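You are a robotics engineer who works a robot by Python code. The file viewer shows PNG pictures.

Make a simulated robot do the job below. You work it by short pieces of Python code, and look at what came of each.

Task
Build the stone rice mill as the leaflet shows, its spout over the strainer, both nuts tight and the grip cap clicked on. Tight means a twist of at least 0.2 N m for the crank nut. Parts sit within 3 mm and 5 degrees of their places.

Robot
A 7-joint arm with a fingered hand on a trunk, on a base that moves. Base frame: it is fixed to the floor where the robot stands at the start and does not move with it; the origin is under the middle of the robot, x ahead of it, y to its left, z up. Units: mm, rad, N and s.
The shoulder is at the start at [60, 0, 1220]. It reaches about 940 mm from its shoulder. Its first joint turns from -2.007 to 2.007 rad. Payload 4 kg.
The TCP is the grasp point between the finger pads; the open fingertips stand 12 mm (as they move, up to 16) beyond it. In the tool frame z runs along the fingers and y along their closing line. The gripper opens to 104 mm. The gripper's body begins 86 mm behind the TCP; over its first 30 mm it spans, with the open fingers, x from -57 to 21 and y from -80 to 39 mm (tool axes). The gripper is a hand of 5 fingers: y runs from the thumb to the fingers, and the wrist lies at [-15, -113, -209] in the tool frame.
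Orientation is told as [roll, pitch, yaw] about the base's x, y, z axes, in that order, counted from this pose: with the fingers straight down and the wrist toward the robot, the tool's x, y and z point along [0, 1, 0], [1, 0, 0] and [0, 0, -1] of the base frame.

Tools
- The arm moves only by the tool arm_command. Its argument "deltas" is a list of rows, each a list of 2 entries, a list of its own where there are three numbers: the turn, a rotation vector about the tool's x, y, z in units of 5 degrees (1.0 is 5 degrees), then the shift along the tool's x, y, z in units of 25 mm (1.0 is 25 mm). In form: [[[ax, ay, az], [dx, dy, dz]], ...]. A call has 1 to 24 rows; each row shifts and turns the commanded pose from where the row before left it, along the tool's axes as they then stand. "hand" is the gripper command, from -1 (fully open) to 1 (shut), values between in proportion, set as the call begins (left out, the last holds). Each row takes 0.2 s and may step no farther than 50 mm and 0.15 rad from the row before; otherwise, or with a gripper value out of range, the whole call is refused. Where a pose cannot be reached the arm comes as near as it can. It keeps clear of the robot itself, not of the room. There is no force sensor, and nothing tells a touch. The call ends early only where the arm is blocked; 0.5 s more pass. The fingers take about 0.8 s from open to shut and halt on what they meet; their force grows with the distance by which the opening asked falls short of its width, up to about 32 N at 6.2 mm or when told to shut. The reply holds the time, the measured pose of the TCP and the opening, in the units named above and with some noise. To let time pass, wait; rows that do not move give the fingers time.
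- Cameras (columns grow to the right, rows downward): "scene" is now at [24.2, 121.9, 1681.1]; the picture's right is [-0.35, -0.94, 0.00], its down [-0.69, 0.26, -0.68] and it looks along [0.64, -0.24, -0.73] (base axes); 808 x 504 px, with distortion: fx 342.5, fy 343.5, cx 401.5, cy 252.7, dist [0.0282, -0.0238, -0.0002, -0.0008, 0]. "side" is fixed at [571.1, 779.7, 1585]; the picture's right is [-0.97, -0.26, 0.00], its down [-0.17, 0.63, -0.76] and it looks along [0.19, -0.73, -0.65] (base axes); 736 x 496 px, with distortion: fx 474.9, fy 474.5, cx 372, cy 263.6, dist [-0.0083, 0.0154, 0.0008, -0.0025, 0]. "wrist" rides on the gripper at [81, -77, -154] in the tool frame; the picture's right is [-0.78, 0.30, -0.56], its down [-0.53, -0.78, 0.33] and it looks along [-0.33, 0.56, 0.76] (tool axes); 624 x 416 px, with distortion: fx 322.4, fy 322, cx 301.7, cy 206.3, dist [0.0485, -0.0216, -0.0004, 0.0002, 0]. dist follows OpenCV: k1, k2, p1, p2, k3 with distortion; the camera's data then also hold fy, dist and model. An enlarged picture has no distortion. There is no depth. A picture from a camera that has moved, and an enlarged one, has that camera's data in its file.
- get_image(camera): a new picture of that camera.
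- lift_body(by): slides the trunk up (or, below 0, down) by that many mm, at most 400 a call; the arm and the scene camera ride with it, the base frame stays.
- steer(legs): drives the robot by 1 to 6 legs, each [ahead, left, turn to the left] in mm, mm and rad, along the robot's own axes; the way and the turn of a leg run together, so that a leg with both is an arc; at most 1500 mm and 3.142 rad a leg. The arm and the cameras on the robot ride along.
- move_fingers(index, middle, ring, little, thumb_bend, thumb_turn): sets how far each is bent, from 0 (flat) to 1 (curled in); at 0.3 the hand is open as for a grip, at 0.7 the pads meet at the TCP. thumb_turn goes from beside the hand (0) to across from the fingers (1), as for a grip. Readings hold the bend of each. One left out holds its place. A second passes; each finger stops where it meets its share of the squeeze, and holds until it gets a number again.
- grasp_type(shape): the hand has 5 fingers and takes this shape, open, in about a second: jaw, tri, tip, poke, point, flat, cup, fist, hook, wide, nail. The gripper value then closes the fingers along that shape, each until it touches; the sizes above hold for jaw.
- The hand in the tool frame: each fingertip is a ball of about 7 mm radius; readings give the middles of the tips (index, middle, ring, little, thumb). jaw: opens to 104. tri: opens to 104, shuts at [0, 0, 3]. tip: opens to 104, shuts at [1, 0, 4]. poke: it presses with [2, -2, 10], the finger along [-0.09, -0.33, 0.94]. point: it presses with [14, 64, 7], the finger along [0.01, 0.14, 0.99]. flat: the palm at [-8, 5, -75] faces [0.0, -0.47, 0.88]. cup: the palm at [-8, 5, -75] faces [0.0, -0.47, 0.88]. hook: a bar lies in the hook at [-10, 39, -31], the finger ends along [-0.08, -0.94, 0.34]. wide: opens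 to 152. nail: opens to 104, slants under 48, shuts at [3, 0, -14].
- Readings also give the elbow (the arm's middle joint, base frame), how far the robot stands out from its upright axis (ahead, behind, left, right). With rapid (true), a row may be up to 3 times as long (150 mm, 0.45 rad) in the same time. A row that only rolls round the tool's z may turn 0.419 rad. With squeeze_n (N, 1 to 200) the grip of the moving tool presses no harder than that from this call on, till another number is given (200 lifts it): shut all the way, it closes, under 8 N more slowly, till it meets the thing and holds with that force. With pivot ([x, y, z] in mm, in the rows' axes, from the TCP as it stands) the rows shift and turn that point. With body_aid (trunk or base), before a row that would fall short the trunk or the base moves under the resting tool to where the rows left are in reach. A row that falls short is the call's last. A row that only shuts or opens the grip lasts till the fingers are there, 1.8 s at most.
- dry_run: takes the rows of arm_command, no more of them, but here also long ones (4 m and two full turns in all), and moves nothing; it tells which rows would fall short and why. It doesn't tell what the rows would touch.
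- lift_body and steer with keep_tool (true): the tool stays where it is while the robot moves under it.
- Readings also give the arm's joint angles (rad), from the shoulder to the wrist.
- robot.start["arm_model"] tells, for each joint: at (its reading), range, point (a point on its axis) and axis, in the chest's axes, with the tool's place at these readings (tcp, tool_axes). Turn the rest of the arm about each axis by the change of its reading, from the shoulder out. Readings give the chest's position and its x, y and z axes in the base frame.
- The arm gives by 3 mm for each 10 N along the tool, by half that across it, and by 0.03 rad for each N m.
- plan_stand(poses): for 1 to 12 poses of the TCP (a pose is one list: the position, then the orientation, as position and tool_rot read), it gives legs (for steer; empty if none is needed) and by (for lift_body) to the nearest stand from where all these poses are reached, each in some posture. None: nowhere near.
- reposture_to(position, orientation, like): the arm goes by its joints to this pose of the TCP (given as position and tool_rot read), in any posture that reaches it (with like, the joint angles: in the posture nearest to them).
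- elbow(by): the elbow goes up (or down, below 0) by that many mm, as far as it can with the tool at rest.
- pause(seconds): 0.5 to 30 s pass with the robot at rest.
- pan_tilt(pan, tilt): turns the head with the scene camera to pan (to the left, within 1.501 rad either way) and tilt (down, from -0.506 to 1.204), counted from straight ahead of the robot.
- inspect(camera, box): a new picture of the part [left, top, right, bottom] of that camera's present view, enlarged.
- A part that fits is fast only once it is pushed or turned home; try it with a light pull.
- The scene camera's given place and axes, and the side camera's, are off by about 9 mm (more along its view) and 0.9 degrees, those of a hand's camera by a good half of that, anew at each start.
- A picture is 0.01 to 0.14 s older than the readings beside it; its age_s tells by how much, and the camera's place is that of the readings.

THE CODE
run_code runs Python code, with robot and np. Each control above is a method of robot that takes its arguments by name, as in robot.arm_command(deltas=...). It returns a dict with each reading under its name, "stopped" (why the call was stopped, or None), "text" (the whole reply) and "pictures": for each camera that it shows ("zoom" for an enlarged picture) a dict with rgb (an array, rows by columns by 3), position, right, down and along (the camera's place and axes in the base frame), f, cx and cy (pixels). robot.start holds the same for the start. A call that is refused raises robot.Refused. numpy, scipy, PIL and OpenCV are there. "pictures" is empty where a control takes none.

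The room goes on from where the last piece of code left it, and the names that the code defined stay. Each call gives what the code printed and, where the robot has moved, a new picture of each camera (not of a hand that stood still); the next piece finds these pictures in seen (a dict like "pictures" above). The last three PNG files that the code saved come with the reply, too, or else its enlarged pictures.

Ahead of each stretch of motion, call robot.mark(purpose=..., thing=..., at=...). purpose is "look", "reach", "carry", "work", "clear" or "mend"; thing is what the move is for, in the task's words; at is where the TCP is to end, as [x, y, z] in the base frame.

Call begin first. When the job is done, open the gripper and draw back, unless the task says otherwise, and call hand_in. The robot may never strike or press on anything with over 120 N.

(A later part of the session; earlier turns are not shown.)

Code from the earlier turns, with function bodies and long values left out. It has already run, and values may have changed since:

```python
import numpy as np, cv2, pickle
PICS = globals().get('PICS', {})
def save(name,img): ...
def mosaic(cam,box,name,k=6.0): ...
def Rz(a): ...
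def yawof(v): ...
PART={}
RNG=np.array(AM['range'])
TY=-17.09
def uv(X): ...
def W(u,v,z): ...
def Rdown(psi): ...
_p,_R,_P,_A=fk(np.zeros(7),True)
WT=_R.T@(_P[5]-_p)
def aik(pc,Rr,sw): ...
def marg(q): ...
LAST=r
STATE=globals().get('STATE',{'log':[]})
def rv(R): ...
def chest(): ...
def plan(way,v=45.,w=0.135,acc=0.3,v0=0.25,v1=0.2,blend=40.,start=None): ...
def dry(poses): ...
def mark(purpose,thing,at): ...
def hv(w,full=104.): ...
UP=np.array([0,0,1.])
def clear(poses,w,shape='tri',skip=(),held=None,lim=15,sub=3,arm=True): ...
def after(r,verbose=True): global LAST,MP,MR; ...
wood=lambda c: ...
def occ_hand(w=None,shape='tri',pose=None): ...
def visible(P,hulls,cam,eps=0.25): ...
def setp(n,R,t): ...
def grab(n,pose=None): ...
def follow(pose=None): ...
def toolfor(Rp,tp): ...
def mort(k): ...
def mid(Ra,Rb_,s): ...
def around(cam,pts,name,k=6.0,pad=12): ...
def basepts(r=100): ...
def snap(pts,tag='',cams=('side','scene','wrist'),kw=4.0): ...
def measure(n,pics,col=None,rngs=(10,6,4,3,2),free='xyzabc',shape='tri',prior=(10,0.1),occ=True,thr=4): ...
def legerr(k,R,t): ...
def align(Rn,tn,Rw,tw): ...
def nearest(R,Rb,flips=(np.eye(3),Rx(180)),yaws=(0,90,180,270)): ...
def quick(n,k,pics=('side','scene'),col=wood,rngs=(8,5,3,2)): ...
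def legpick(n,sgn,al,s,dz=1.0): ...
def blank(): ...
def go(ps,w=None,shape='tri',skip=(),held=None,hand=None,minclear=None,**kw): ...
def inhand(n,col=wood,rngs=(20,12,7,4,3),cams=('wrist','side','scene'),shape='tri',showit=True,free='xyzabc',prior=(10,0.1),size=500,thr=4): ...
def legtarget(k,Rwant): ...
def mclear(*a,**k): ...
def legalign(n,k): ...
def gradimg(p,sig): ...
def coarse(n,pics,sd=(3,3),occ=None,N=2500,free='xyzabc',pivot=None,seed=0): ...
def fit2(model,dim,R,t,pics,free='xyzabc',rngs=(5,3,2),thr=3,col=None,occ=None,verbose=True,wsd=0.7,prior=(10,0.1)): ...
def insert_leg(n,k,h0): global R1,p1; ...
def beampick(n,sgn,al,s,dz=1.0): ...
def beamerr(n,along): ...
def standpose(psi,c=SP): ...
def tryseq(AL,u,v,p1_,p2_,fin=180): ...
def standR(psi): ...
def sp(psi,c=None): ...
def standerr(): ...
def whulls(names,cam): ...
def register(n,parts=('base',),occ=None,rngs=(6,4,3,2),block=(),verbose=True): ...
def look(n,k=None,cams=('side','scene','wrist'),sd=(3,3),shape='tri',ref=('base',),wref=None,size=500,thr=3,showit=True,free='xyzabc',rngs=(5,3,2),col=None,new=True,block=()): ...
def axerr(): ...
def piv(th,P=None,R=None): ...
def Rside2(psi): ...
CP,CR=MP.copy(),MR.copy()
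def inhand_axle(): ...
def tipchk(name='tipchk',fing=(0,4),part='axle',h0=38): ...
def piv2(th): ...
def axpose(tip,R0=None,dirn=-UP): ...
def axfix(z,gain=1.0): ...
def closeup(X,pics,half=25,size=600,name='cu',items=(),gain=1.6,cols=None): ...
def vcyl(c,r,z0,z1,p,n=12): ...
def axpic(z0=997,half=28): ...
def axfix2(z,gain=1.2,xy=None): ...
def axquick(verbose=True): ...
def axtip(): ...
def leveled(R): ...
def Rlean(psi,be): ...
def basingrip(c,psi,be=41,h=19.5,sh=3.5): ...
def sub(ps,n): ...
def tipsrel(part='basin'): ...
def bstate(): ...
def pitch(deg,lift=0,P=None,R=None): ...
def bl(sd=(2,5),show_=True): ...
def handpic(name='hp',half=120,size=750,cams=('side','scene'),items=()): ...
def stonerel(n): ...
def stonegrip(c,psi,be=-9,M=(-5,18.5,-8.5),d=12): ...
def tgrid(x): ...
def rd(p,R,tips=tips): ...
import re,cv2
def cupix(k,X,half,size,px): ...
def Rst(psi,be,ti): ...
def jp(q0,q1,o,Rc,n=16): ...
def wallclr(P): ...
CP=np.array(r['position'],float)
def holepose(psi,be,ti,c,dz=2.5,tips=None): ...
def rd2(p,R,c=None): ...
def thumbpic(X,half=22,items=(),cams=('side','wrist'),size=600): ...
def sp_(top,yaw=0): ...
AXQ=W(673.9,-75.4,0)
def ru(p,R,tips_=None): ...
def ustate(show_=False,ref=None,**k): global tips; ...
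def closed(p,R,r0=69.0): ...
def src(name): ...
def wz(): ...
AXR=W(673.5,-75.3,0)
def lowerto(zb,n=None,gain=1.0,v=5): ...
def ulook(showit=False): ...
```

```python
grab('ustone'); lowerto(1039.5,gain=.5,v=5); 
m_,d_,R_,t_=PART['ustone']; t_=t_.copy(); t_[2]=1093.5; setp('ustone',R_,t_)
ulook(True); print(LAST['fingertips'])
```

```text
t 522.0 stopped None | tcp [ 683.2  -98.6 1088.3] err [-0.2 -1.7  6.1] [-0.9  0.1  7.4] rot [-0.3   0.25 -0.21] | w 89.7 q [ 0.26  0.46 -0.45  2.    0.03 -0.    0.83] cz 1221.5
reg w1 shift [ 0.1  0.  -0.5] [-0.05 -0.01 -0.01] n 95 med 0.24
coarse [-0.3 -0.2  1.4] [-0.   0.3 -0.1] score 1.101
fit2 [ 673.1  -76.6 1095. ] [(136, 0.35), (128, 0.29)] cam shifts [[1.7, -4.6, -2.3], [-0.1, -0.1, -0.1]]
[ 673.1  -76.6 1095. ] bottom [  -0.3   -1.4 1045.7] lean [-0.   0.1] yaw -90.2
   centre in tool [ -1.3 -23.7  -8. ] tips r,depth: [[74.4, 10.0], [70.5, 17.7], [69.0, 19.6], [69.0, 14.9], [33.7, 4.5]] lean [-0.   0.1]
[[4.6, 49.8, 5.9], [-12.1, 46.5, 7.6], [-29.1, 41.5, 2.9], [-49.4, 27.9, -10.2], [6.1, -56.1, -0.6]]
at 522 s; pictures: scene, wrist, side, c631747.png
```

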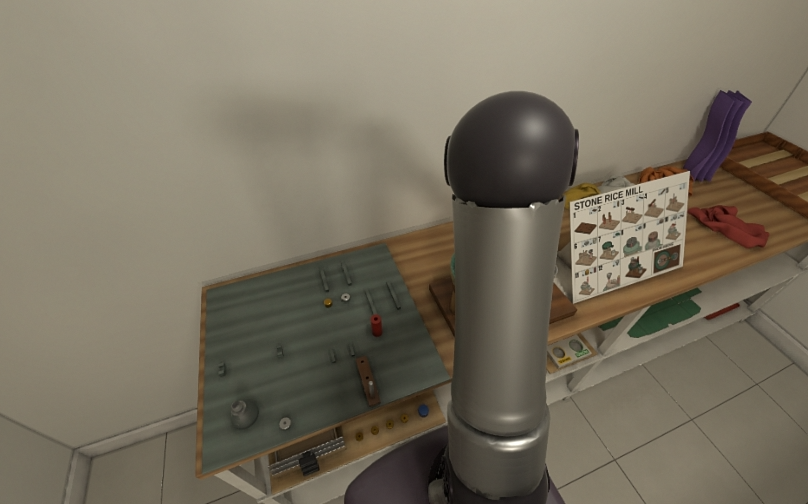

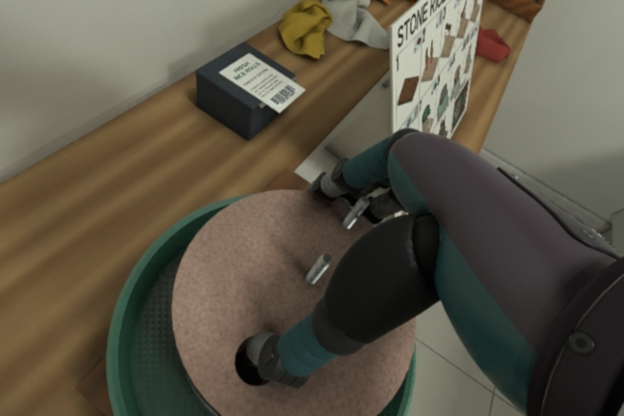

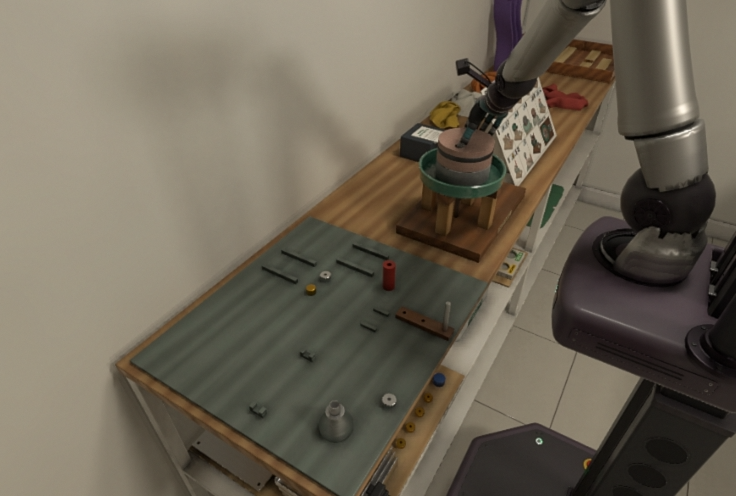

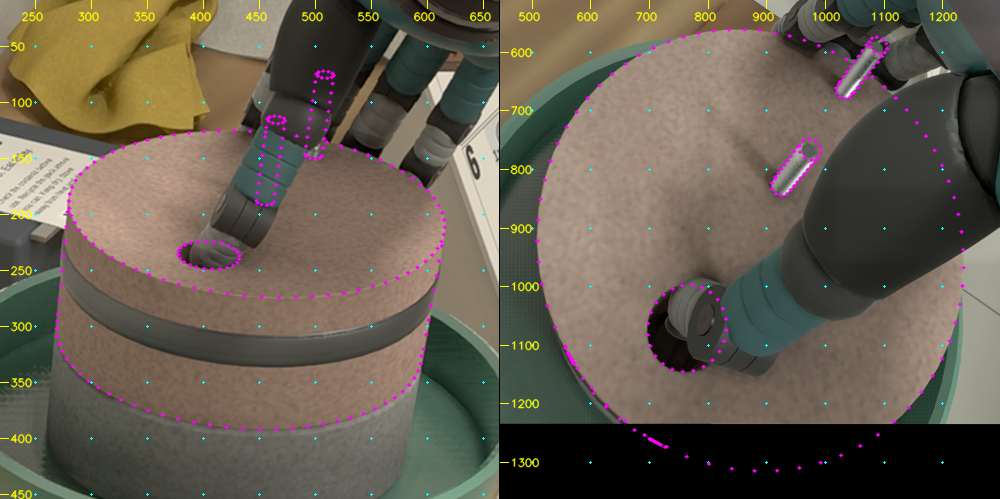

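```python
m_,d_,Ru,tu=PART['ustone']; FH=tu+Ru@[d_['xf'],0,0]
for th in ([6.1,-56.1,-0.6],[0,-60,2],[0,-57,2.3],[0,-62.5,1]):
    print(th,(Ru.T@(MR@np.array(th)+MP-FH)).round(1))
print(ru(MP,MR,np.array([[6,59,3],[-11,59,4],[-28,60,0],[-43,57,-19]])))
print(LAST['bend'])
```

```text
[6.1, -56.1, -0.6] [ 6.   0.8 -4.5]
[0, -60, 2] [ 3.5 -4.8 -9.2]
[0, -57, 2.3] [ 6.4 -3.9 -9.5]
[0, -62.5, 1] [ 1.2 -5.8 -8.3]
[[83.5, 6.7, 22.5], [83.0, 13.9, 11.9], [86.7, 16.3, 0.4], [91.4, 4.1, -12.9]]
[0.35, 0.39, 0.42, 0.54, 0.38, 0.95]
at 522 s; pictures: none, as the robot has not moved
```

```python
mark('clear','upper stone',CP+UP*70)
r=after(robot.move_fingers(thumb_bend=.29,thumb_turn=.96)); print(LAST['fingertips'],LAST['bend'])
STATE['held']=None
tips=np.array(LAST['fingertips']); print((Ru.T@(MR@tips[4]+MP-FH)).round(1), ru(MP,MR))
r=after(robot.move_fingers(index=.3,middle=.3,ring=.3,little=.35)); print(LAST['fingertips'],LAST['bend'])
ulook(); tips=np.array(LAST['fingertips']); m_,d_,Ru,tu=PART['ustone']; FH=tu+Ru@[d_['xf'],0,0]; print((Ru.T@(MR@tips[4]+MP-FH)).round(1))
thumbpic(FH+UP*8,24,items=['ustone'])
```

```text
t 523.5 stopped None | tcp [ 681.7  -98.1 1087.2] err [-1.7 -1.3  5. ] [-1.8 -1.3  5.3] rot [-0.36  0.17 -0.02] | w 92.3 q [ 0.27  0.46 -0.44  2.01  0.03 -0.01  0.83] cz 1221.2
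[[5.1, 48.8, 5.6], [-13.5, 46.9, 7.7], [-29.0, 44.0, 3.1], [-48.9, 28.9, -9.7], [9.2, -57.8, 2.2]] [0.36, 0.38, 0.41, 0.53, 0.36, 0.93]
[ 2.9  2.4 -7.2] [[72.4, 10.6, 22.8], [70.4, 19.4, 9.5], [71.0, 20.8, -3.8], [69.7, 16.3, -26.5], [36.9, 7.2, 176.3]]
t 524.6 stopped None | tcp [ 681.1  -97.4 1088.5] err [-2.3 -0.5  6.3] [-1.1  0.3  7.3] rot [-0.58  0.01 -0.24] | w 91.4 q [ 0.25  0.46 -0.46  2.01  0.03 -0.02  0.83] cz 1221.5
[[5.6, 50.0, 4.9], [-13.1, 58.8, 7.3], [-28.8, 57.7, 1.5], [-51.8, 48.1, -14.2], [8.6, -56.1, 2.3]] [0.35, 0.3, 0.3, 0.38, 0.38, 0.94]
reg w1 shift [-0.5 -0.4  0.1] [ 0.02 -0.05  0.02] n 92 med 0.24
coarse [ 0.1  0.1 -0.1] [-0.1 -0.1 -0. ] score 1.071
fit2 [ 673.2  -76.7 1095. ] [(135, 0.35), (131, 0.29)] cam shifts [[1.8, -5.0, -2.5], [-0.0, -0.1, -0.2]]
[ 673.2  -76.7 1095. ] bottom [  -0.3   -1.3 1045.7] lean [ 0.1 -0.1] yaw -90.2
   centre in tool [  0.4 -21.9  -7.3] tips r,depth: [[72.7, 8.0], [81.4, 16.9], [83.5, 17.3], [86.9, 11.4], [35.8, 6.6]] lean [ 0.1 -0.1]
[ 3.9  1.9 -6.6]
at 525 s; pictures: scene, wrist, side, tp.png
```

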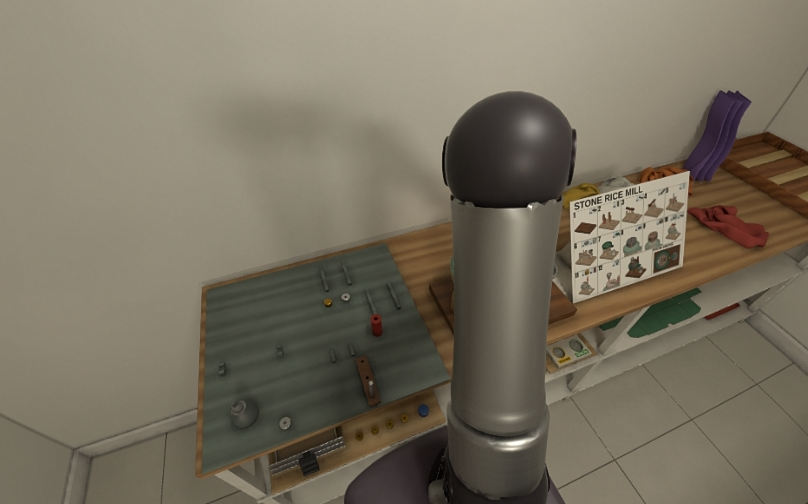

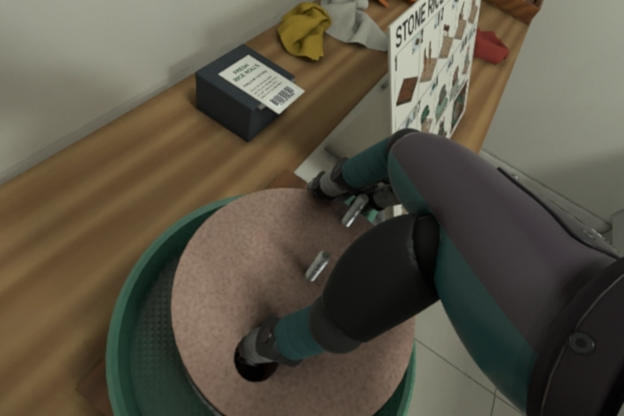

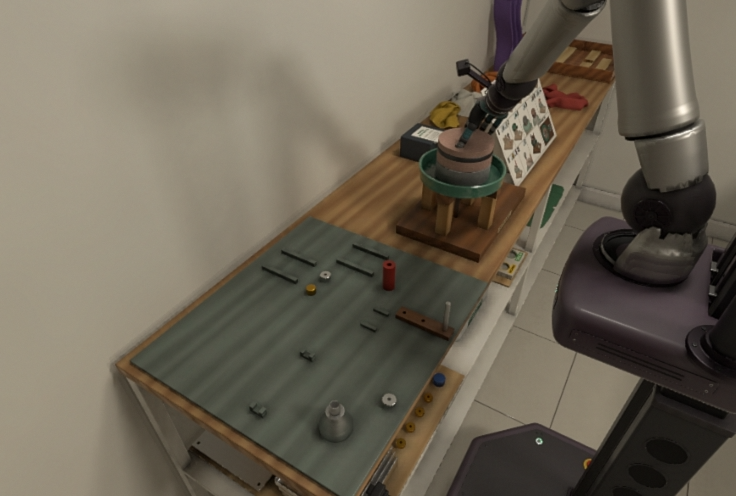

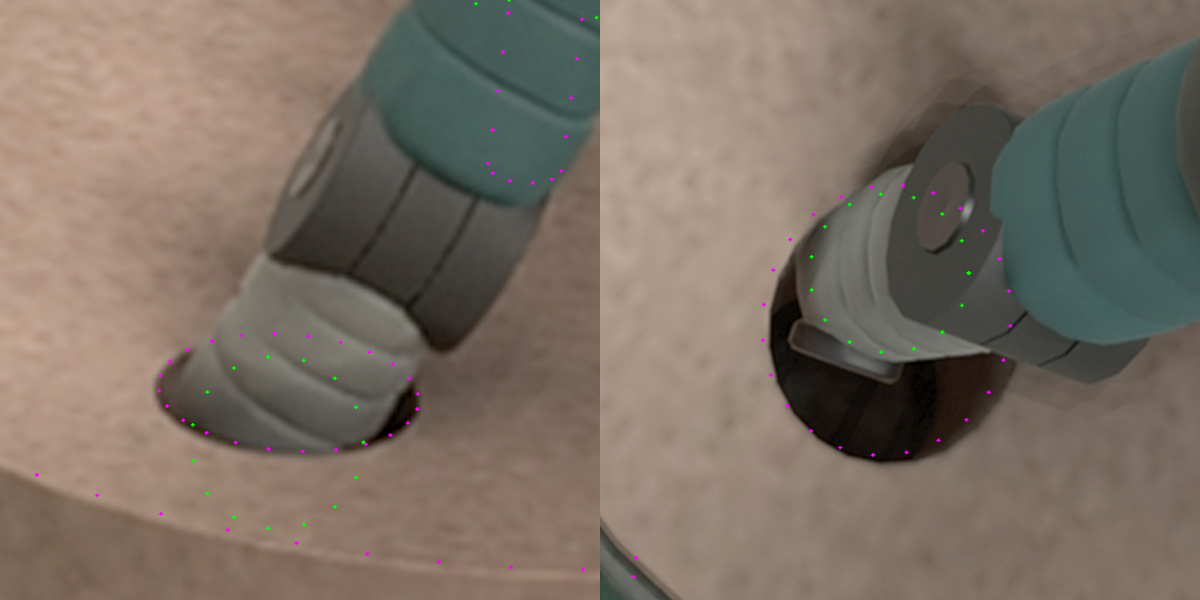

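```python
print(RNG); print('flange axis in tool',(_R.T@_A[6]).round(3),'WT',WT.round(1))
for n in ['crank','grip','nutA','nutB','cap','funnel']:
    print(n,{k:round(float(v),1) for k,v in PART[n][1].items()})
R_,t_=look('crank',cams=('side','scene'),sd=(2,1),shape=None,ref=None,free='xyzc',size=700)
print(uv(t_),yawof(R_)-TY)
print([k for k in PICS.keys()][:200])
```

```text
[[-1.95  1.95]
 [-0.31  2.71]
 [-2.57  2.57]
 [ 0.03  2.65]
 [-2.86  2.86]
 [-2.01  2.01]
 [-3.    3.  ]]
flange axis in tool [0.  0.6 0.8] WT [ -15.  -113.5 -209.2]
crank {'xa': -13.7, 'xb': 107.3, 'w': 27.6, 'h': 11.4, 'r': 3.7, 'x2': 43.8, 'xp': 91.5, 'hp': 75.5, 'rp': 5.0}
grip {'h': 65.6, 'r': 13.8, 'ri': 5.3, 'n': 14.0}
nutA {'h': 12.0, 'r': 12.3, 'ri': 3.2}
nutB {'h': 12.0, 'r': 12.3, 'ri': 3.2}
cap {'h': 15.0, 'r': 10.6}
funnel {'hs': 18.6, 'rs0': 7.3, 'rs': 9.5, 'hc': 2.8, 'rc': 15.4, 'r1': 12.2, 'h1': 36.0, 'rm': 28.8, 'H': 48.0}
coarse [-1.3  3.2 -0.2] [ 0.   0.  -0.2] score 1.344
fit2 [624.8 293.7 870.1] [(150, 0.16), (155, 0.22)] cam shifts [[1.0, -1.9, -2.2], [2.3, -0.2, -4.6]]
[624.81 293.68 870.06] [180.03 -89.97  17.09]
['sceneA', 'sideA', 'leafA', 'wristA', 'handA', 'sceneB', 'wristB', 'handB', 'leafB', 'wristC', 'sceneC', 'handC', 'wristD', 'handD', 'w', 's', 's1', 'h1', 'w1', 'wristE', 'sceneE', 'nutz', 'beamz', 'nutBz', 'wristF', 'wristFun', 'wristNut', 'sceneG', 'sideG', 'ov_side', 'ov_scene', 'h0', 'zz', 'sA', 'wA', 'hA', 'z0', 'hz', 'sz', 's1q', 'h1q', 'wq', 's2', 'h2', 'wa', 'wb', 'hp_side', 'hp_scene', 'tp_side', 'tp_wrist', 'hp_wrist', 'tp_scene']
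at 525 s; pictures: c633487.png
```

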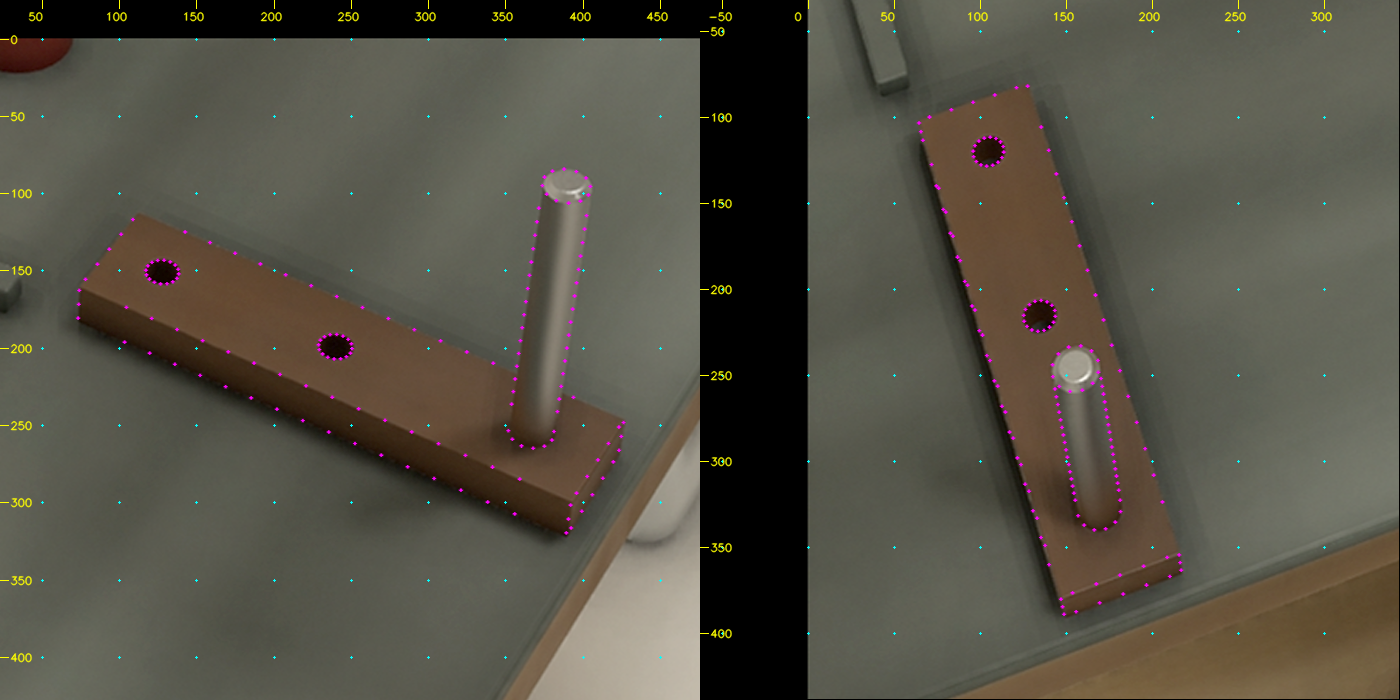

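```python
p=mosaic('scene',[572,215,690,300],'leafC',6.0); print(p['rgb'].shape)
im=cv2.resize(p['rgb'],None,fx=1.8,fy=1.8,interpolation=cv2.INTER_CUBIC); save('leafC',(im*1.15).clip(0,255).astype(np.uint8))
print(PICS['leafB']['rgb'].shape,PICS['leafA']['rgb'].shape)
save('leafB',PICS['leafB']['rgb'])
```

```text
(514, 809, 3)
(873, 870, 3) (869, 738, 3)
at 525 s; pictures: leafC.png, leafB.png
```

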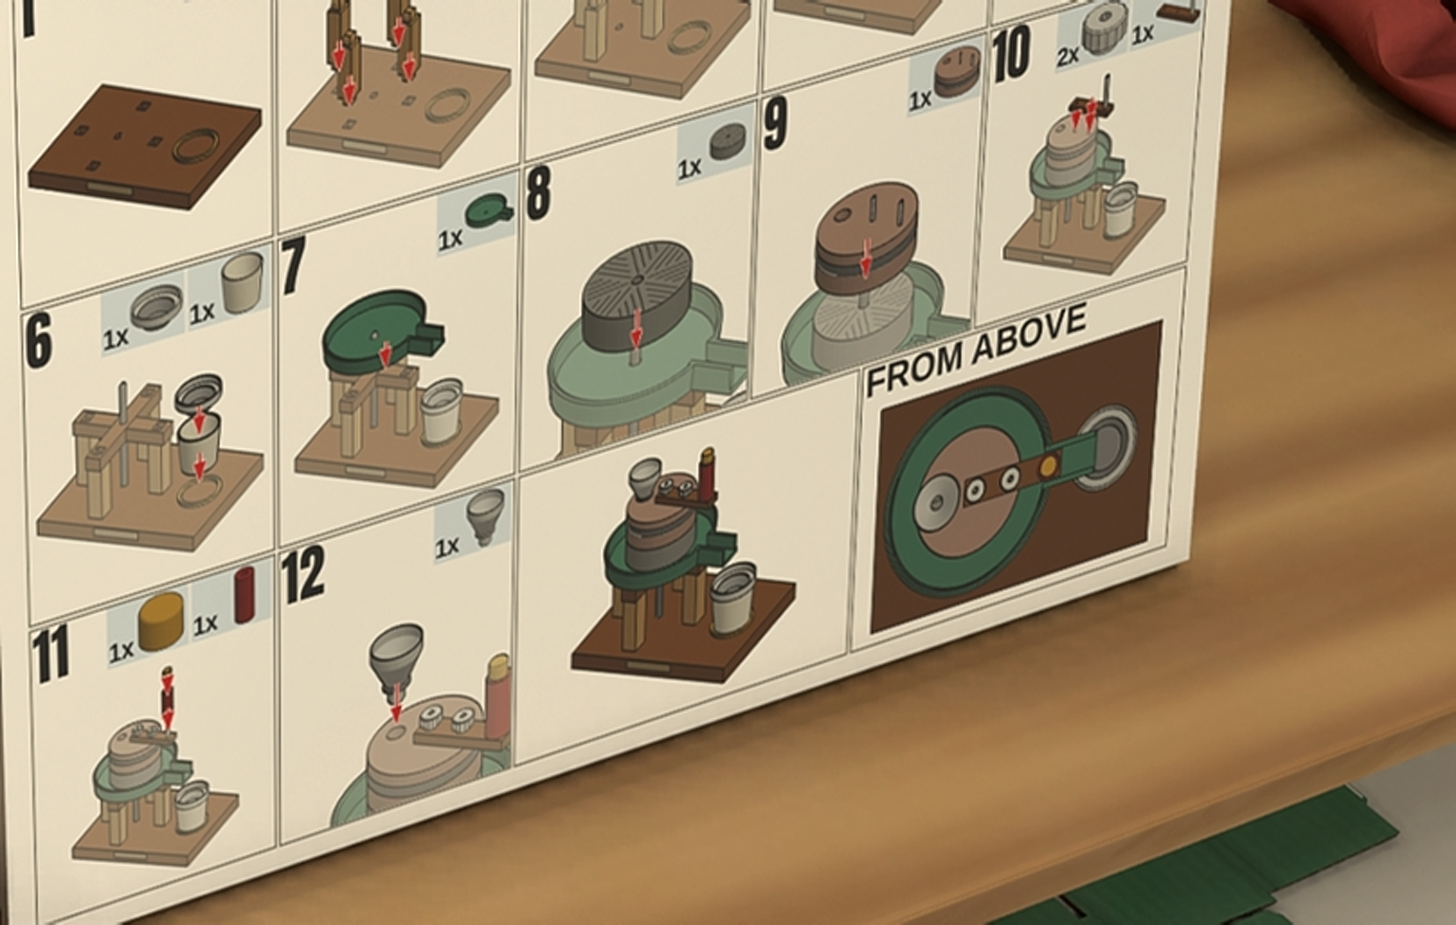

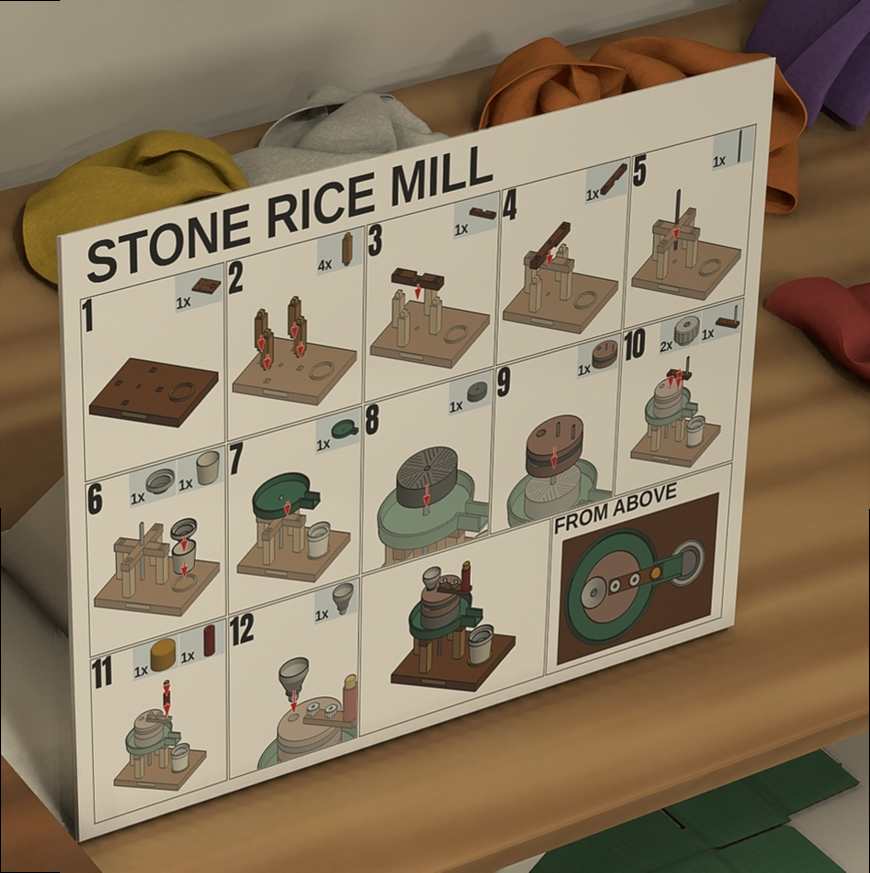

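```python
o,Rc=chest(); print(uv(o).round(0))
def best(p,R,o,Rc,br,sws=(0,.3,-.3,.6,-.6)):
    b=None
    for sw in sws:
        for q in aik(Rc.T@(p-o),Rc.T@R,sw):
            if q[1]>0 and np.sign(q[5])==br and (b is None or marg(q)>marg(b)+0.15): b=q
    return b
for name,p in [('nut in',W(673,-85,1113)),('nut out',W(673,-128,1113)),('crank',W(570,293,868))]:
    print(name)
    for psi in range(-180,181,30):
        R=Rdown(psi); out=[]
        for br in(1,-1):
            q=best(p,R,o,Rc,br,(0,)); out.append(None if q is None else (q.round(2).tolist(),round(marg(q),2)))
        print('  ',psi,out)
```

```text
[ 201.  208. 1222.]
nut in
   -180 [([0.5, 0.87, -0.0, 1.06, -0.29, 1.79, 2.68], np.float64(0.22)), ([0.5, 0.87, -0.0, 1.06, 2.85, -1.79, -0.46], np.float64(0.01))]
   -150 [([0.43, 0.75, -0.0, 1.29, -0.51, 1.53, 2.33], np.float64(0.48)), ([0.43, 0.75, -0.0, 1.29, 2.63, -1.53, -0.81], np.float64(0.23))]
   -120 [([0.4, 0.6, -0.0, 1.54, -0.69, 1.2, 2.03], np.float64(0.81)), ([0.4, 0.6, -0.0, 1.54, 2.45, -1.2, -1.11], np.float64(0.41))]
   -90 [([0.43, 0.47, -0.0, 1.75, -0.84, 0.82, 1.71], np.float64(0.78)), ([0.43, 0.47, -0.0, 1.75, 2.3, -0.82, -1.43], np.float64(0.56))]
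   -60 [([0.54, 0.38, -0.0, 1.89, -0.82, 0.42, 1.2], np.float64(0.69)), ([0.54, 0.38, -0.0, 1.89, 2.33, -0.42, -1.95], np.float64(0.54))]
   -30 [([0.69, 0.37, -0.0, 1.9, 0.4, 0.25, -0.51], np.float64(0.69)), ([0.69, 0.37, -0.0, 1.9, -2.75, -0.25, 2.63], np.float64(0.12))]
   0 [([0.81, 0.45, -0.0, 1.78, 0.86, 0.61, -1.45], np.float64(0.77)), ([0.81, 0.45, -0.0, 1.78, -2.29, -0.61, 1.7], np.float64(0.58))]
   30 [([0.86, 0.58, -0.0, 1.57, 0.77, 1.0, -1.81], np.float64(0.9)), ([0.86, 0.58, -0.0, 1.57, -2.37, -1.0, 1.34], np.float64(0.5))]
   60 [([0.84, 0.73, -0.0, 1.32, 0.63, 1.36, -2.09], np.float64(0.65)), ([0.84, 0.73, -0.0, 1.32, -2.51, -1.36, 1.05], np.float64(0.35))]
   90 [([0.77, 0.86, -0.0, 1.09, 0.45, 1.66, -2.4], np.float64(0.34)), ([0.77, 0.86, -0.0, 1.09, -2.69, -1.66, 0.74], np.float64(0.17))]
   120 [([0.68, 0.94, -0.0, 0.94, 0.23, 1.87, -2.77], np.float64(0.14)), ([0.68, 0.94, -0.0, 0.94, -2.91, -1.87, 0.37], np.float64(-0.05))]
   150 [([0.59, 0.95, -0.0, 0.92, -0.03, 1.91, 3.09], np.float64(-0.09)), ([0.59, 0.95, -0.0, 0.92, 3.11, -1.91, -0.05], np.float64(-0.25))]
   180 [([0.5, 0.87, -0.0, 1.06, -0.29, 1.79, 2.68], np.float64(0.22)), ([0.5, 0.87, -0.0, 1.06, 2.85, -1.79, -0.46], np.float64(0.01))]
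nut out
   -180 [([0.56, 0.94, -0.0, 0.94, -0.33, 1.82, 2.6], np.float64(0.19)), ([0.56, 0.94, -0.0, 0.94, 2.81, -1.82, -0.54], np.float64(0.05))]
   -150 [([0.5, 0.8, -0.0, 1.2, -0.53, 1.53, 2.26], np.float64(0.47)), ([0.5, 0.8, -0.0, 1.2, 2.61, -1.53, -0.88], np.float64(0.26))]
   -120 [([0.48, 0.65, -0.0, 1.46, -0.71, 1.18, 1.95], np.float64(0.83)), ([0.48, 0.65, -0.0, 1.46, 2.44, -1.18, -1.19], np.float64(0.43))]
   -90 [([0.52, 0.51, -0.0, 1.68, -0.83, 0.79, 1.62], np.float64(0.83)), ([0.52, 0.51, -0.0, 1.68, 2.31, -0.79, -1.52], np.float64(0.55))]
   -60 [([0.63, 0.43, -0.0, 1.81, -0.71, 0.39, 1.02], np.float64(0.75)), ([0.63, 0.43, -0.0, 1.81, 2.43, -0.39, -2.12], np.float64(0.43))]
   -30 [([0.77, 0.44, -0.0, 1.8, 0.49, 0.31, -0.66], np.float64(0.75)), ([0.77, 0.44, -0.0, 1.8, -2.65, -0.31, 2.48], np.float64(0.21))]
   0 [([0.88, 0.53, -0.0, 1.66, 0.82, 0.68, -1.45], np.float64(0.84)), ([0.88, 0.53, -0.0, 1.66, -2.32, -0.68, 1.69], np.float64(0.54))]
   30 [([0.91, 0.66, -0.0, 1.43, 0.74, 1.07, -1.8], np.float64(0.93)), ([0.91, 0.66, -0.0, 1.43, -2.4, -1.07, 1.34], np.float64(0.46))]
   60 [([0.89, 0.82, -0.0, 1.17, 0.61, 1.44, -2.09], np.float64(0.56)), ([0.89, 0.82, -0.0, 1.17, -2.54, -1.44, 1.05], np.float64(0.33))]
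   90 [([0.82, 0.95, -0.0, 0.91, 0.44, 1.76, -2.41], np.float64(0.25)), ([0.82, 0.95, -0.0, 0.91, -2.71, -1.76, 0.74], np.float64(0.16))]
   120 [([0.73, 1.04, -0.0, 0.74, 0.21, 1.97, -2.8], np.float64(0.04)), ([0.73, 1.04, -0.0, 0.74, -2.93, -1.97, 0.34], np.float64(-0.07))]
   150 [([0.64, 1.04, -0.0, 0.75, -0.07, 1.99, 3.03], np.float64(-0.02)), ([0.64, 1.04, -0.0, 0.75, 3.07, -1.99, -0.12], np.float64(-0.21))]
   180 [([0.56, 0.94, -0.0, 0.94, -0.33, 1.82, 2.6], np.float64(0.19)), ([0.56, 0.94, -0.0, 0.94, 2.81, -1.82, -0.54], np.float64(0.05))]
crank
   -180 [([-0.22, 1.03, 0.0, 1.71, 0.16, 1.03, -3.04], np.float64(-0.04)), ([-0.22, 1.03, 0.0, 1.71, -2.98, -1.03, 0.1], np.float64(-0.12))]
   -150 [([-0.36, 1.03, 0.0, 1.73, -0.11, 1.02, 3.07], np.float64(-0.07)), ([-0.36, 1.03, 0.0, 1.73, 3.03, -1.02, -0.07], np.float64(-0.17))]
   -120 [([-0.48, 1.0, 0.0, 1.83, -0.41, 0.92, 2.94], np.float64(0.06)), ([-0.48, 1.0, 0.0, 1.83, 2.73, -0.92, -0.2], np.float64(0.13))]
   -90 [([-0.58, 0.97, 0.0, 1.98, -0.8, 0.77, 2.91], np.float64(0.09)), ([-0.58, 0.97, 0.0, 1.98, 2.34, -0.77, -0.23], np.float64(0.52))]
   -60 [([-0.62, 0.94, 0.0, 2.16, -1.41, 0.65, 3.08], np.float64(-0.07)), ([-0.62, 0.94, 0.0, 2.16, 1.73, -0.65, -0.07], np.float64(0.5))]
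   -30 [([-0.55, 0.95, 0.0, 2.32, -2.19, 0.71, -2.97], np.float64(0.03)), ([-0.55, 0.95, 0.0, 2.32, 0.95, -0.71, 0.17], np.float64(0.34))]
   0 [([-0.33, 0.98, 0.0, 2.4, -2.87, 0.87, -3.04], np.float64(-0.04)), ([-0.33, 0.98, 0.0, 2.4, 0.27, -0.87, 0.1], np.float64(0.25))]
   30 [([-0.06, 0.97, 0.0, 2.37, 2.77, 0.83, 3.02], np.float64(-0.02)), ([-0.06, 0.97, 0.0, 2.37, -0.37, -0.83, -0.12], np.float64(0.28))]
   60 [([0.09, 0.94, -0.0, 2.25, 2.07, 0.67, 3.07], np.float64(-0.07)), ([0.09, 0.94, -0.0, 2.25, -1.07, -0.67, -0.07], np.float64(0.41))]
   90 [([0.1, 0.95, -0.0, 2.07, 1.33, 0.66, -2.95], np.float64(0.05)), ([0.1, 0.95, -0.0, 2.07, -1.81, -0.66, 0.19], np.float64(0.58))]
   120 [([0.03, 0.98, 0.0, 1.9, 0.8, 0.8, -2.84], np.float64(0.17)), ([0.03, 0.98, 0.0, 1.9, -2.34, -0.8, 0.31], np.float64(0.52))]
   150 [([-0.09, 1.02, 0.0, 1.78, 0.45, 0.95, -2.89], np.float64(0.11)), ([-0.09, 1.02, 0.0, 1.78, -2.7, -0.95, 0.25], np.float64(0.17))]
   180 [([-0.22, 1.03, 0.0, 1.71, 0.16, 1.03, -3.04], np.float64(-0.04)), ([-0.22, 1.03, 0.0, 1.71, -2.98, -1.03, 0.1], np.float64(-0.12))]
at 525 s; pictures: none, as the robot has not moved
```

```python
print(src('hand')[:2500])
R_,t_=look('crank',cams=('side','scene'),sd=None,shape=None,ref=None,free='xyzc',showit=False)
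m_,dC,RC,tC=PART['crank']
for xc in (24,28,32,36,40):
    for ti in (0,5,10):
        R=Rst(-90,0,ti); p=tC+RC@[xc,0,0]; p[2]=870.3
        import io,contextlib; b=io.StringIO()
        with contextlib.redirect_stdout(b): clear([(p,R)],44,'tri',lim=14)
        print(xc,ti,b.getvalue().strip())
```

```text
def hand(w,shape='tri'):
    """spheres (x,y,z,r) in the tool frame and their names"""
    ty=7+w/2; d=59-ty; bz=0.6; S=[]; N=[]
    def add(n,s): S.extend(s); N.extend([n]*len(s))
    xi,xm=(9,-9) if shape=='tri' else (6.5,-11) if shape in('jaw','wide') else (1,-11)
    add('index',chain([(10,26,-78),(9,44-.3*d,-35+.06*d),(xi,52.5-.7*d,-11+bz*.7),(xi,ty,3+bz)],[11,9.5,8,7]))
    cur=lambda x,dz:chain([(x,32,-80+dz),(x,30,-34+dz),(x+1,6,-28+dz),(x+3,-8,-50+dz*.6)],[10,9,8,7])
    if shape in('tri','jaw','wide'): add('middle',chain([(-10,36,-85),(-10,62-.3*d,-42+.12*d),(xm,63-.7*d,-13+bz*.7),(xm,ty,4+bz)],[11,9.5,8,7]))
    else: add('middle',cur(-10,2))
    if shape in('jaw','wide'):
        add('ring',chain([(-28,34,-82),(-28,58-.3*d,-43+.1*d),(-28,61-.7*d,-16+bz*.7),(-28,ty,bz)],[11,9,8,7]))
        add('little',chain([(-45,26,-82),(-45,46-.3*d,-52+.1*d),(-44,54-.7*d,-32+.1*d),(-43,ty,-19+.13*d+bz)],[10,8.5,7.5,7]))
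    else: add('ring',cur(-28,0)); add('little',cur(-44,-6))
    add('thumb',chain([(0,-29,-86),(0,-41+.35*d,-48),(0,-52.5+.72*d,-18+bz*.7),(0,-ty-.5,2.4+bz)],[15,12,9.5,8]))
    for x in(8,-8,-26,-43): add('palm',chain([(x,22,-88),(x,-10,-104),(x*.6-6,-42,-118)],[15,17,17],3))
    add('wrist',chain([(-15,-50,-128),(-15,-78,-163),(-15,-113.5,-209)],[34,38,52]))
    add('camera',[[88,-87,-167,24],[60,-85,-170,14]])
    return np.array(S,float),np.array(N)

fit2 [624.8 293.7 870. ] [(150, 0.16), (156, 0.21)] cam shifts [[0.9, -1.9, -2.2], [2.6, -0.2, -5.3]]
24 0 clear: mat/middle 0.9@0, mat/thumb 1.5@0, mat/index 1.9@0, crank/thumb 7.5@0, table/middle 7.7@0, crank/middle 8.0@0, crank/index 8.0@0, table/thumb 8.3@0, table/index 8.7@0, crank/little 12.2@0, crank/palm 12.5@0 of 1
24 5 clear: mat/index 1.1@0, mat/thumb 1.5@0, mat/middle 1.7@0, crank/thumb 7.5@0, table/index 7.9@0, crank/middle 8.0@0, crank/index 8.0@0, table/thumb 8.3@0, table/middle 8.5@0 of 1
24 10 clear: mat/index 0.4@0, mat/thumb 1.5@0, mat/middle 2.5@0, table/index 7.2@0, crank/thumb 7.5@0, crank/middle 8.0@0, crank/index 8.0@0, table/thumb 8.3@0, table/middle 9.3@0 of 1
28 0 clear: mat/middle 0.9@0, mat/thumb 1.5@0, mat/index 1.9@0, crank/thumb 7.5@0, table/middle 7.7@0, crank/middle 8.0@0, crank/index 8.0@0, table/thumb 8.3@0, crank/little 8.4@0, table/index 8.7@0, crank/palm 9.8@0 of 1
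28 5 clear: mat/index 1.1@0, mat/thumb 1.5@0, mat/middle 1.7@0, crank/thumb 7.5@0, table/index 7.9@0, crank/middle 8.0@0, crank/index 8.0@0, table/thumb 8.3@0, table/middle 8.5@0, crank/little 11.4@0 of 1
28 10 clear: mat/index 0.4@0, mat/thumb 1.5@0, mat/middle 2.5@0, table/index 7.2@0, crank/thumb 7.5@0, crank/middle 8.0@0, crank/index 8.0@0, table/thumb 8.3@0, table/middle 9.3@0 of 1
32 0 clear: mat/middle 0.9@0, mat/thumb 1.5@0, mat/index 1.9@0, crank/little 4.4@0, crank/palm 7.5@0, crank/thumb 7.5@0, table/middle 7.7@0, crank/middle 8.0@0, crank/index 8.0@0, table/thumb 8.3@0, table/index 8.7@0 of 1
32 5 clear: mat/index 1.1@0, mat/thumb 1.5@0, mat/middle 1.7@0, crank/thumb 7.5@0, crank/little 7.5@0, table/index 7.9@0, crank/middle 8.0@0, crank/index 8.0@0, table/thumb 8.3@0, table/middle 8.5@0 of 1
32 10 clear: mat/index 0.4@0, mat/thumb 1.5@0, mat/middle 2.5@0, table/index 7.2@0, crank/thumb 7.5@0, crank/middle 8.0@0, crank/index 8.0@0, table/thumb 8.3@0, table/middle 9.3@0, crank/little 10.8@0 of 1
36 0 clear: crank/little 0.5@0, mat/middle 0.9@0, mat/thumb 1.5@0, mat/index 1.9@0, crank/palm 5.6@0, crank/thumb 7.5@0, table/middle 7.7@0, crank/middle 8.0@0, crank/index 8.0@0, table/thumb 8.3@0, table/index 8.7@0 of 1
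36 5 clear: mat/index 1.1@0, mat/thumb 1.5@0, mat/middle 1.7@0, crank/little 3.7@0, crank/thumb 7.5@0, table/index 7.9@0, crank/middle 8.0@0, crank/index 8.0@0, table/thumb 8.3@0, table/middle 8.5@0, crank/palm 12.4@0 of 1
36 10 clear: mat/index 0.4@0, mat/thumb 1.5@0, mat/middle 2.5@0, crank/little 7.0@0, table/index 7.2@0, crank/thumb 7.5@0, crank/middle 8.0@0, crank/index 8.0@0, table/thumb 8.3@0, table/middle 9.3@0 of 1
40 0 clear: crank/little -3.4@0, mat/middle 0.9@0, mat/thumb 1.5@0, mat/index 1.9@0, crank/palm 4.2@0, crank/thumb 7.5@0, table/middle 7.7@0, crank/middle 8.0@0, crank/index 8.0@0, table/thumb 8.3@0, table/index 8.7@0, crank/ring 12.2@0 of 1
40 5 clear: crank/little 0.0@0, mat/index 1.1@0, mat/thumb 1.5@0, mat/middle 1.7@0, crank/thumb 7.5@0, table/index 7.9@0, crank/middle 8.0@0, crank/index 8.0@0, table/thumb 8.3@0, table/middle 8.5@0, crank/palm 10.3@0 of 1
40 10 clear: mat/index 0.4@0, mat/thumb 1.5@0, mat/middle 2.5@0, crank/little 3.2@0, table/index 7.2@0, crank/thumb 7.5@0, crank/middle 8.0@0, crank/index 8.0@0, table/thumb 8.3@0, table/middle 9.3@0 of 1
at 525 s; pictures: 3823_zoom.png, 3824_zoom.png, 3825_zoom.png
```

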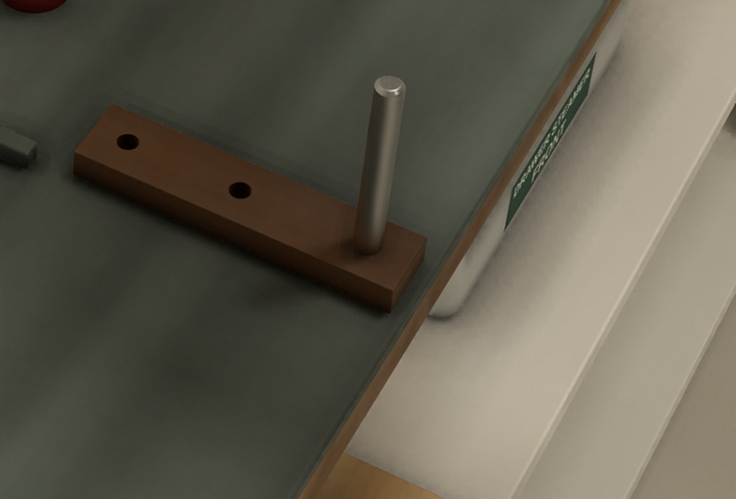

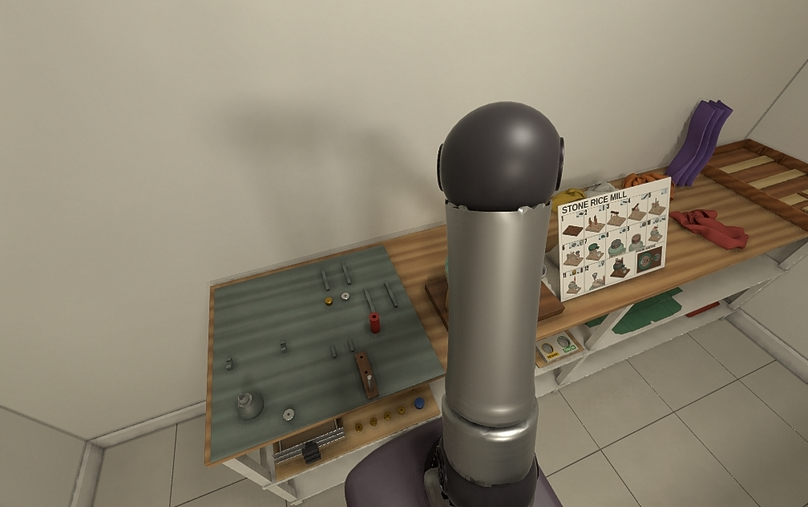

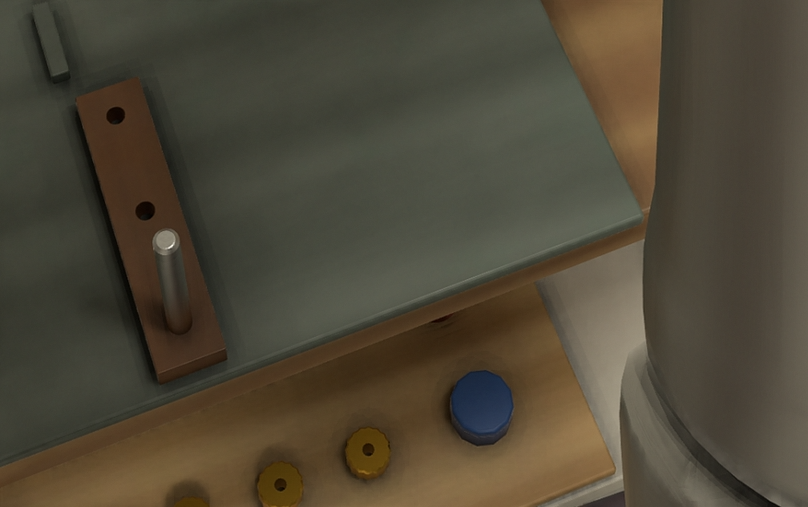

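```python
RK=Rst(-90,0,4); pK=tC+RC@[31,0,0]; pK[2]=870.4
p1=MP+UP*62; p1[:2]=CP[:2]+0.5*(MP-CP)[:2]
p2=W(640,130,1150)
ps=plan([(p1+UP*10,CR,25),(p2,mid(CR,RK,.5))],v=42,acc=.3,v0=.15,v1=.3)
print(len(ps),dry(ps)); clear(ps[2:],104,'jaw',lim=20)
mark('reach','crank',pK)
go(ps)
r=after(robot.grasp_type(shape='tri')); print(LAST['fingertips'])
R_,t_=look('ustone',sd=(1.5,1),ref=('base','basin'),cams=('side','scene'),shape='tri',size=650)
print(uv(t_).round(1),'lean',np.degrees(uv(R_[:,2])[:2]).round(1),'yaw',(yawof(R_)[0]-TY).round(1))
```

```text
10 every row is in reach
fingertips at the last pose, as now bent (base frame): [[648.0, -114.0, 1146.0], [628.0, -120.0, 1141.0], [612.0, -116.0, 1143.0], [590.0, -102.0, 1156.0], [668.0, -10.0, 1150.0]]
clear: ustone/ring 14.3@1, ustone/middle 16.8@1 of 8
t 527.9 stopped None | tcp [ 640.   129.6 1151.4] err [-0.  -0.4  1.4] [-0.8 -1.7  1. ] rot [0.1  0.16 0.08] | w 105.4 q [-0.84  0.16 -0.83  2.11 -0.69  0.85  1.98] cz 1220.6
t 528.8 stopped None | tcp [ 639.3  127.9 1151. ] err [-0.7 -2.1  1. ] [-0.4  0.2  0.1] rot [-0.09  0.09  0.05] | w 96.9 q [-0.84  0.16 -0.83  2.11 -0.69  0.85  1.98] cz 1220.6
[[8.4, 58.1, 2.9], [-8.9, 59.2, 3.8], [-25.7, -7.4, -49.4], [-37.4, -10.5, -55.9], [0.2, -59.0, 2.0]]
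reg h1 too few
coarse [-0.5  0.4 -0.1] [-0.3  0.  -0.3] score 0.699
fit2 [ 671.9  -73.1 1096.5] [(65, 0.2), (0, None)] cam shifts [[0.7, -2.0, -1.0], [0.0, 0.0, 0.0]]
[ 671.9  -73.1 1096.5] lean [0.1 0. ] yaw -90.4
at 534 s; pictures: scene, wrist, side, c635179.png
```

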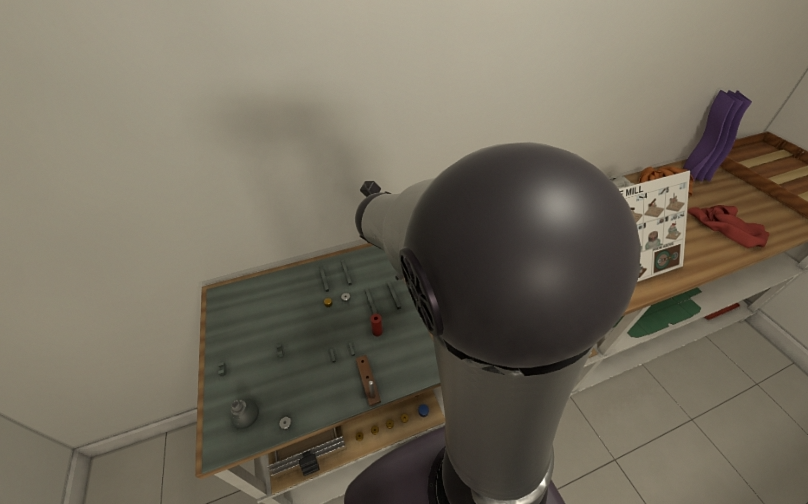

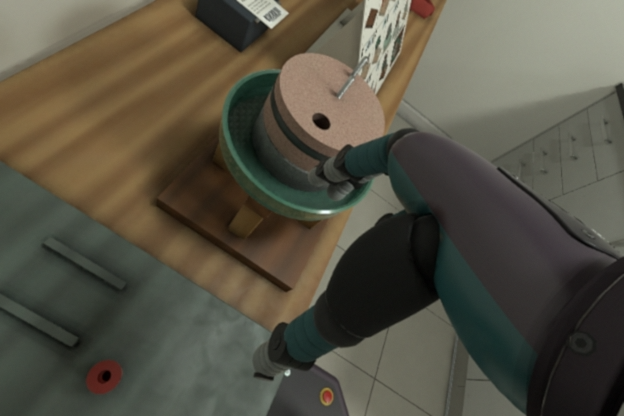

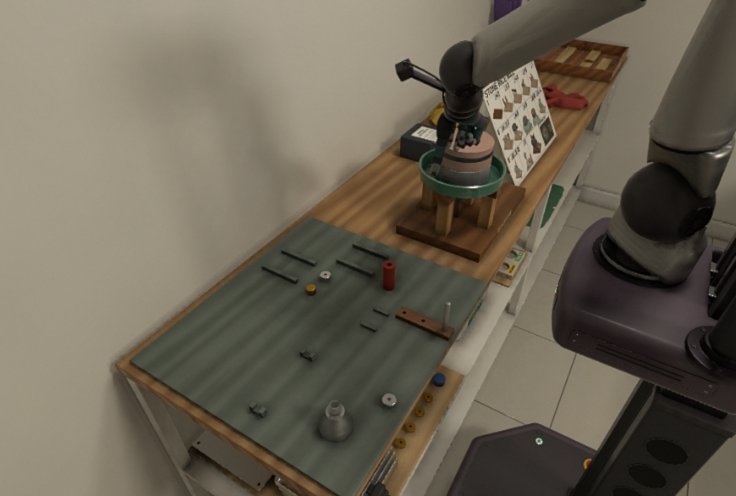

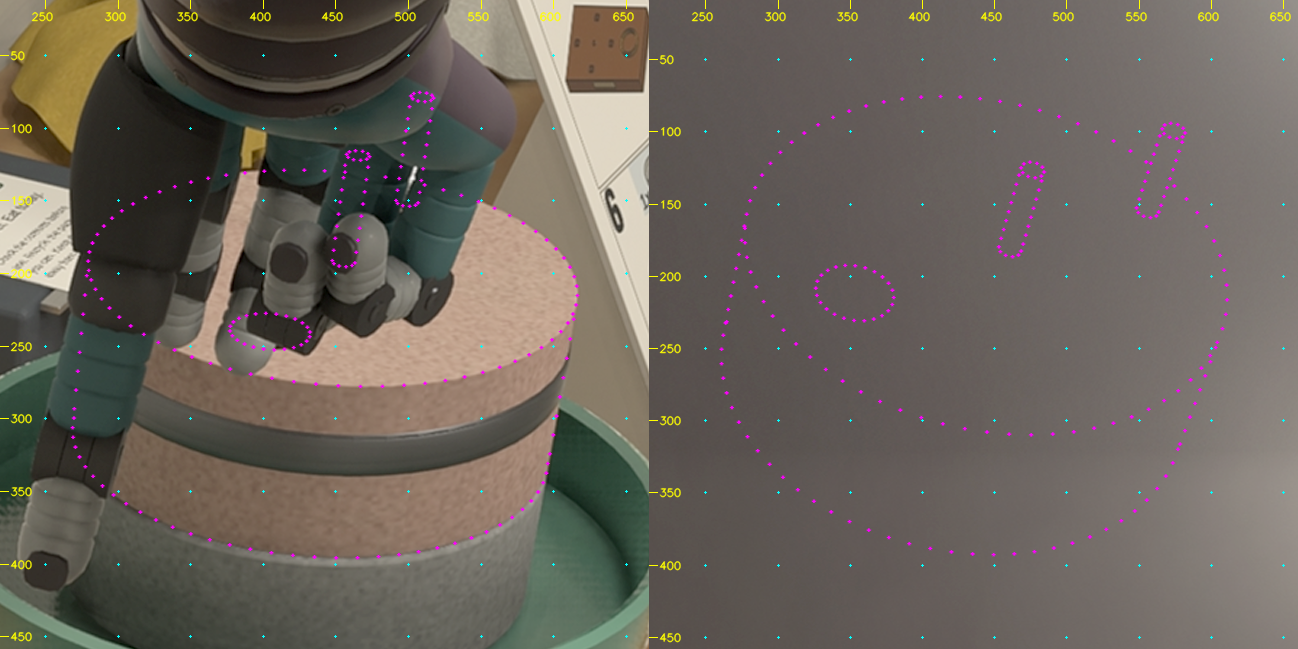

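```python
setp('ustone',Rz(TY-90.3),W(673.2,-76.3,1094.8))
R_,t_=look('ustone',sd=None,ref=('base','basin'),wref=('basin','base'),cams=('side','wrist'),shape='tri',size=650)
print(uv(t_).round(1),'lean',np.degrees(uv(R_[:,2])[:2]).round(1),'yaw',(yawof(R_)[0]-TY).round(1))
ph=pK+UP*30+W(4,0,0)
ps=plan([(pK+W(22,-10,150),RK,90),(ph,RK)],v=45,acc=.3,v0=.25,v1=.2)
print(len(ps),dry(ps)); clear(ps,50,'tri',lim=25)
go(ps,hand=hv(46,102))
R_,t_=look('crank',cams=('side','scene','wrist'),sd=(2,1),shape='tri',ref=None,free='xyzc',size=600)
print(uv(t_),yawof(R_)-TY, LAST['fingertips'])
```

```text
reg w1 shift [-0.2 -0.1 -0.4] [-0.07 -0.04 -0.05] n 271 med 0.28
fit2 [ 673.1  -76.5 1095. ] [(66, 0.2), (162, 0.19)] cam shifts [[2.0, -5.8, -2.8], [-0.0, -0.3, -0.3]]
[ 673.1  -76.5 1095. ] lean [-0.1 -0. ] yaw -90.2
10 every row is in reach
fingertips at the last pose, as now bent (base frame): [[648.0, 47.0, 897.0], [631.0, 51.0, 897.0], [639.0, 119.0, 957.0], [629.0, 122.0, 965.0], [674.0, 161.0, 899.0]]
clear: crank/little 11.7@9, crank/index 24.7@9, crank/middle 25.0@9 of 10
t 549.8 stopped None | tcp [597.4 291.7 901. ] err [-0.4 -2.   0.6] [-1.2 -2.5  0.2] rot [-0.13  0.27  0.09] | w 46.7 q [-0.9   0.96 -0.45  1.92 -0.2   0.74  2.28] cz 1221.2
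coarse [ 0.3  0.2 -1.3] [0.  0.  0.8] score 1.074
fit2 [625.  293.6 869.8] [(134, 0.17), (0, None), (70, 0.28)] cam shifts [[1.1, -2.0, -2.5], [-0.0, 0.0, 0.0], [-1.1, -1.2, -1.2]]
[624.97 293.61 869.8 ] [180.01 -89.99  17.09] [[9.4, 30.0, 3.4], [-9.0, 30.2, 3.8], [-24.5, -6.5, -55.8], [-37.9, -7.9, -62.4], [0.4, -31.3, 3.1]]
at 550 s; pictures: scene, wrist, side, c635610.png, c635770.png
```

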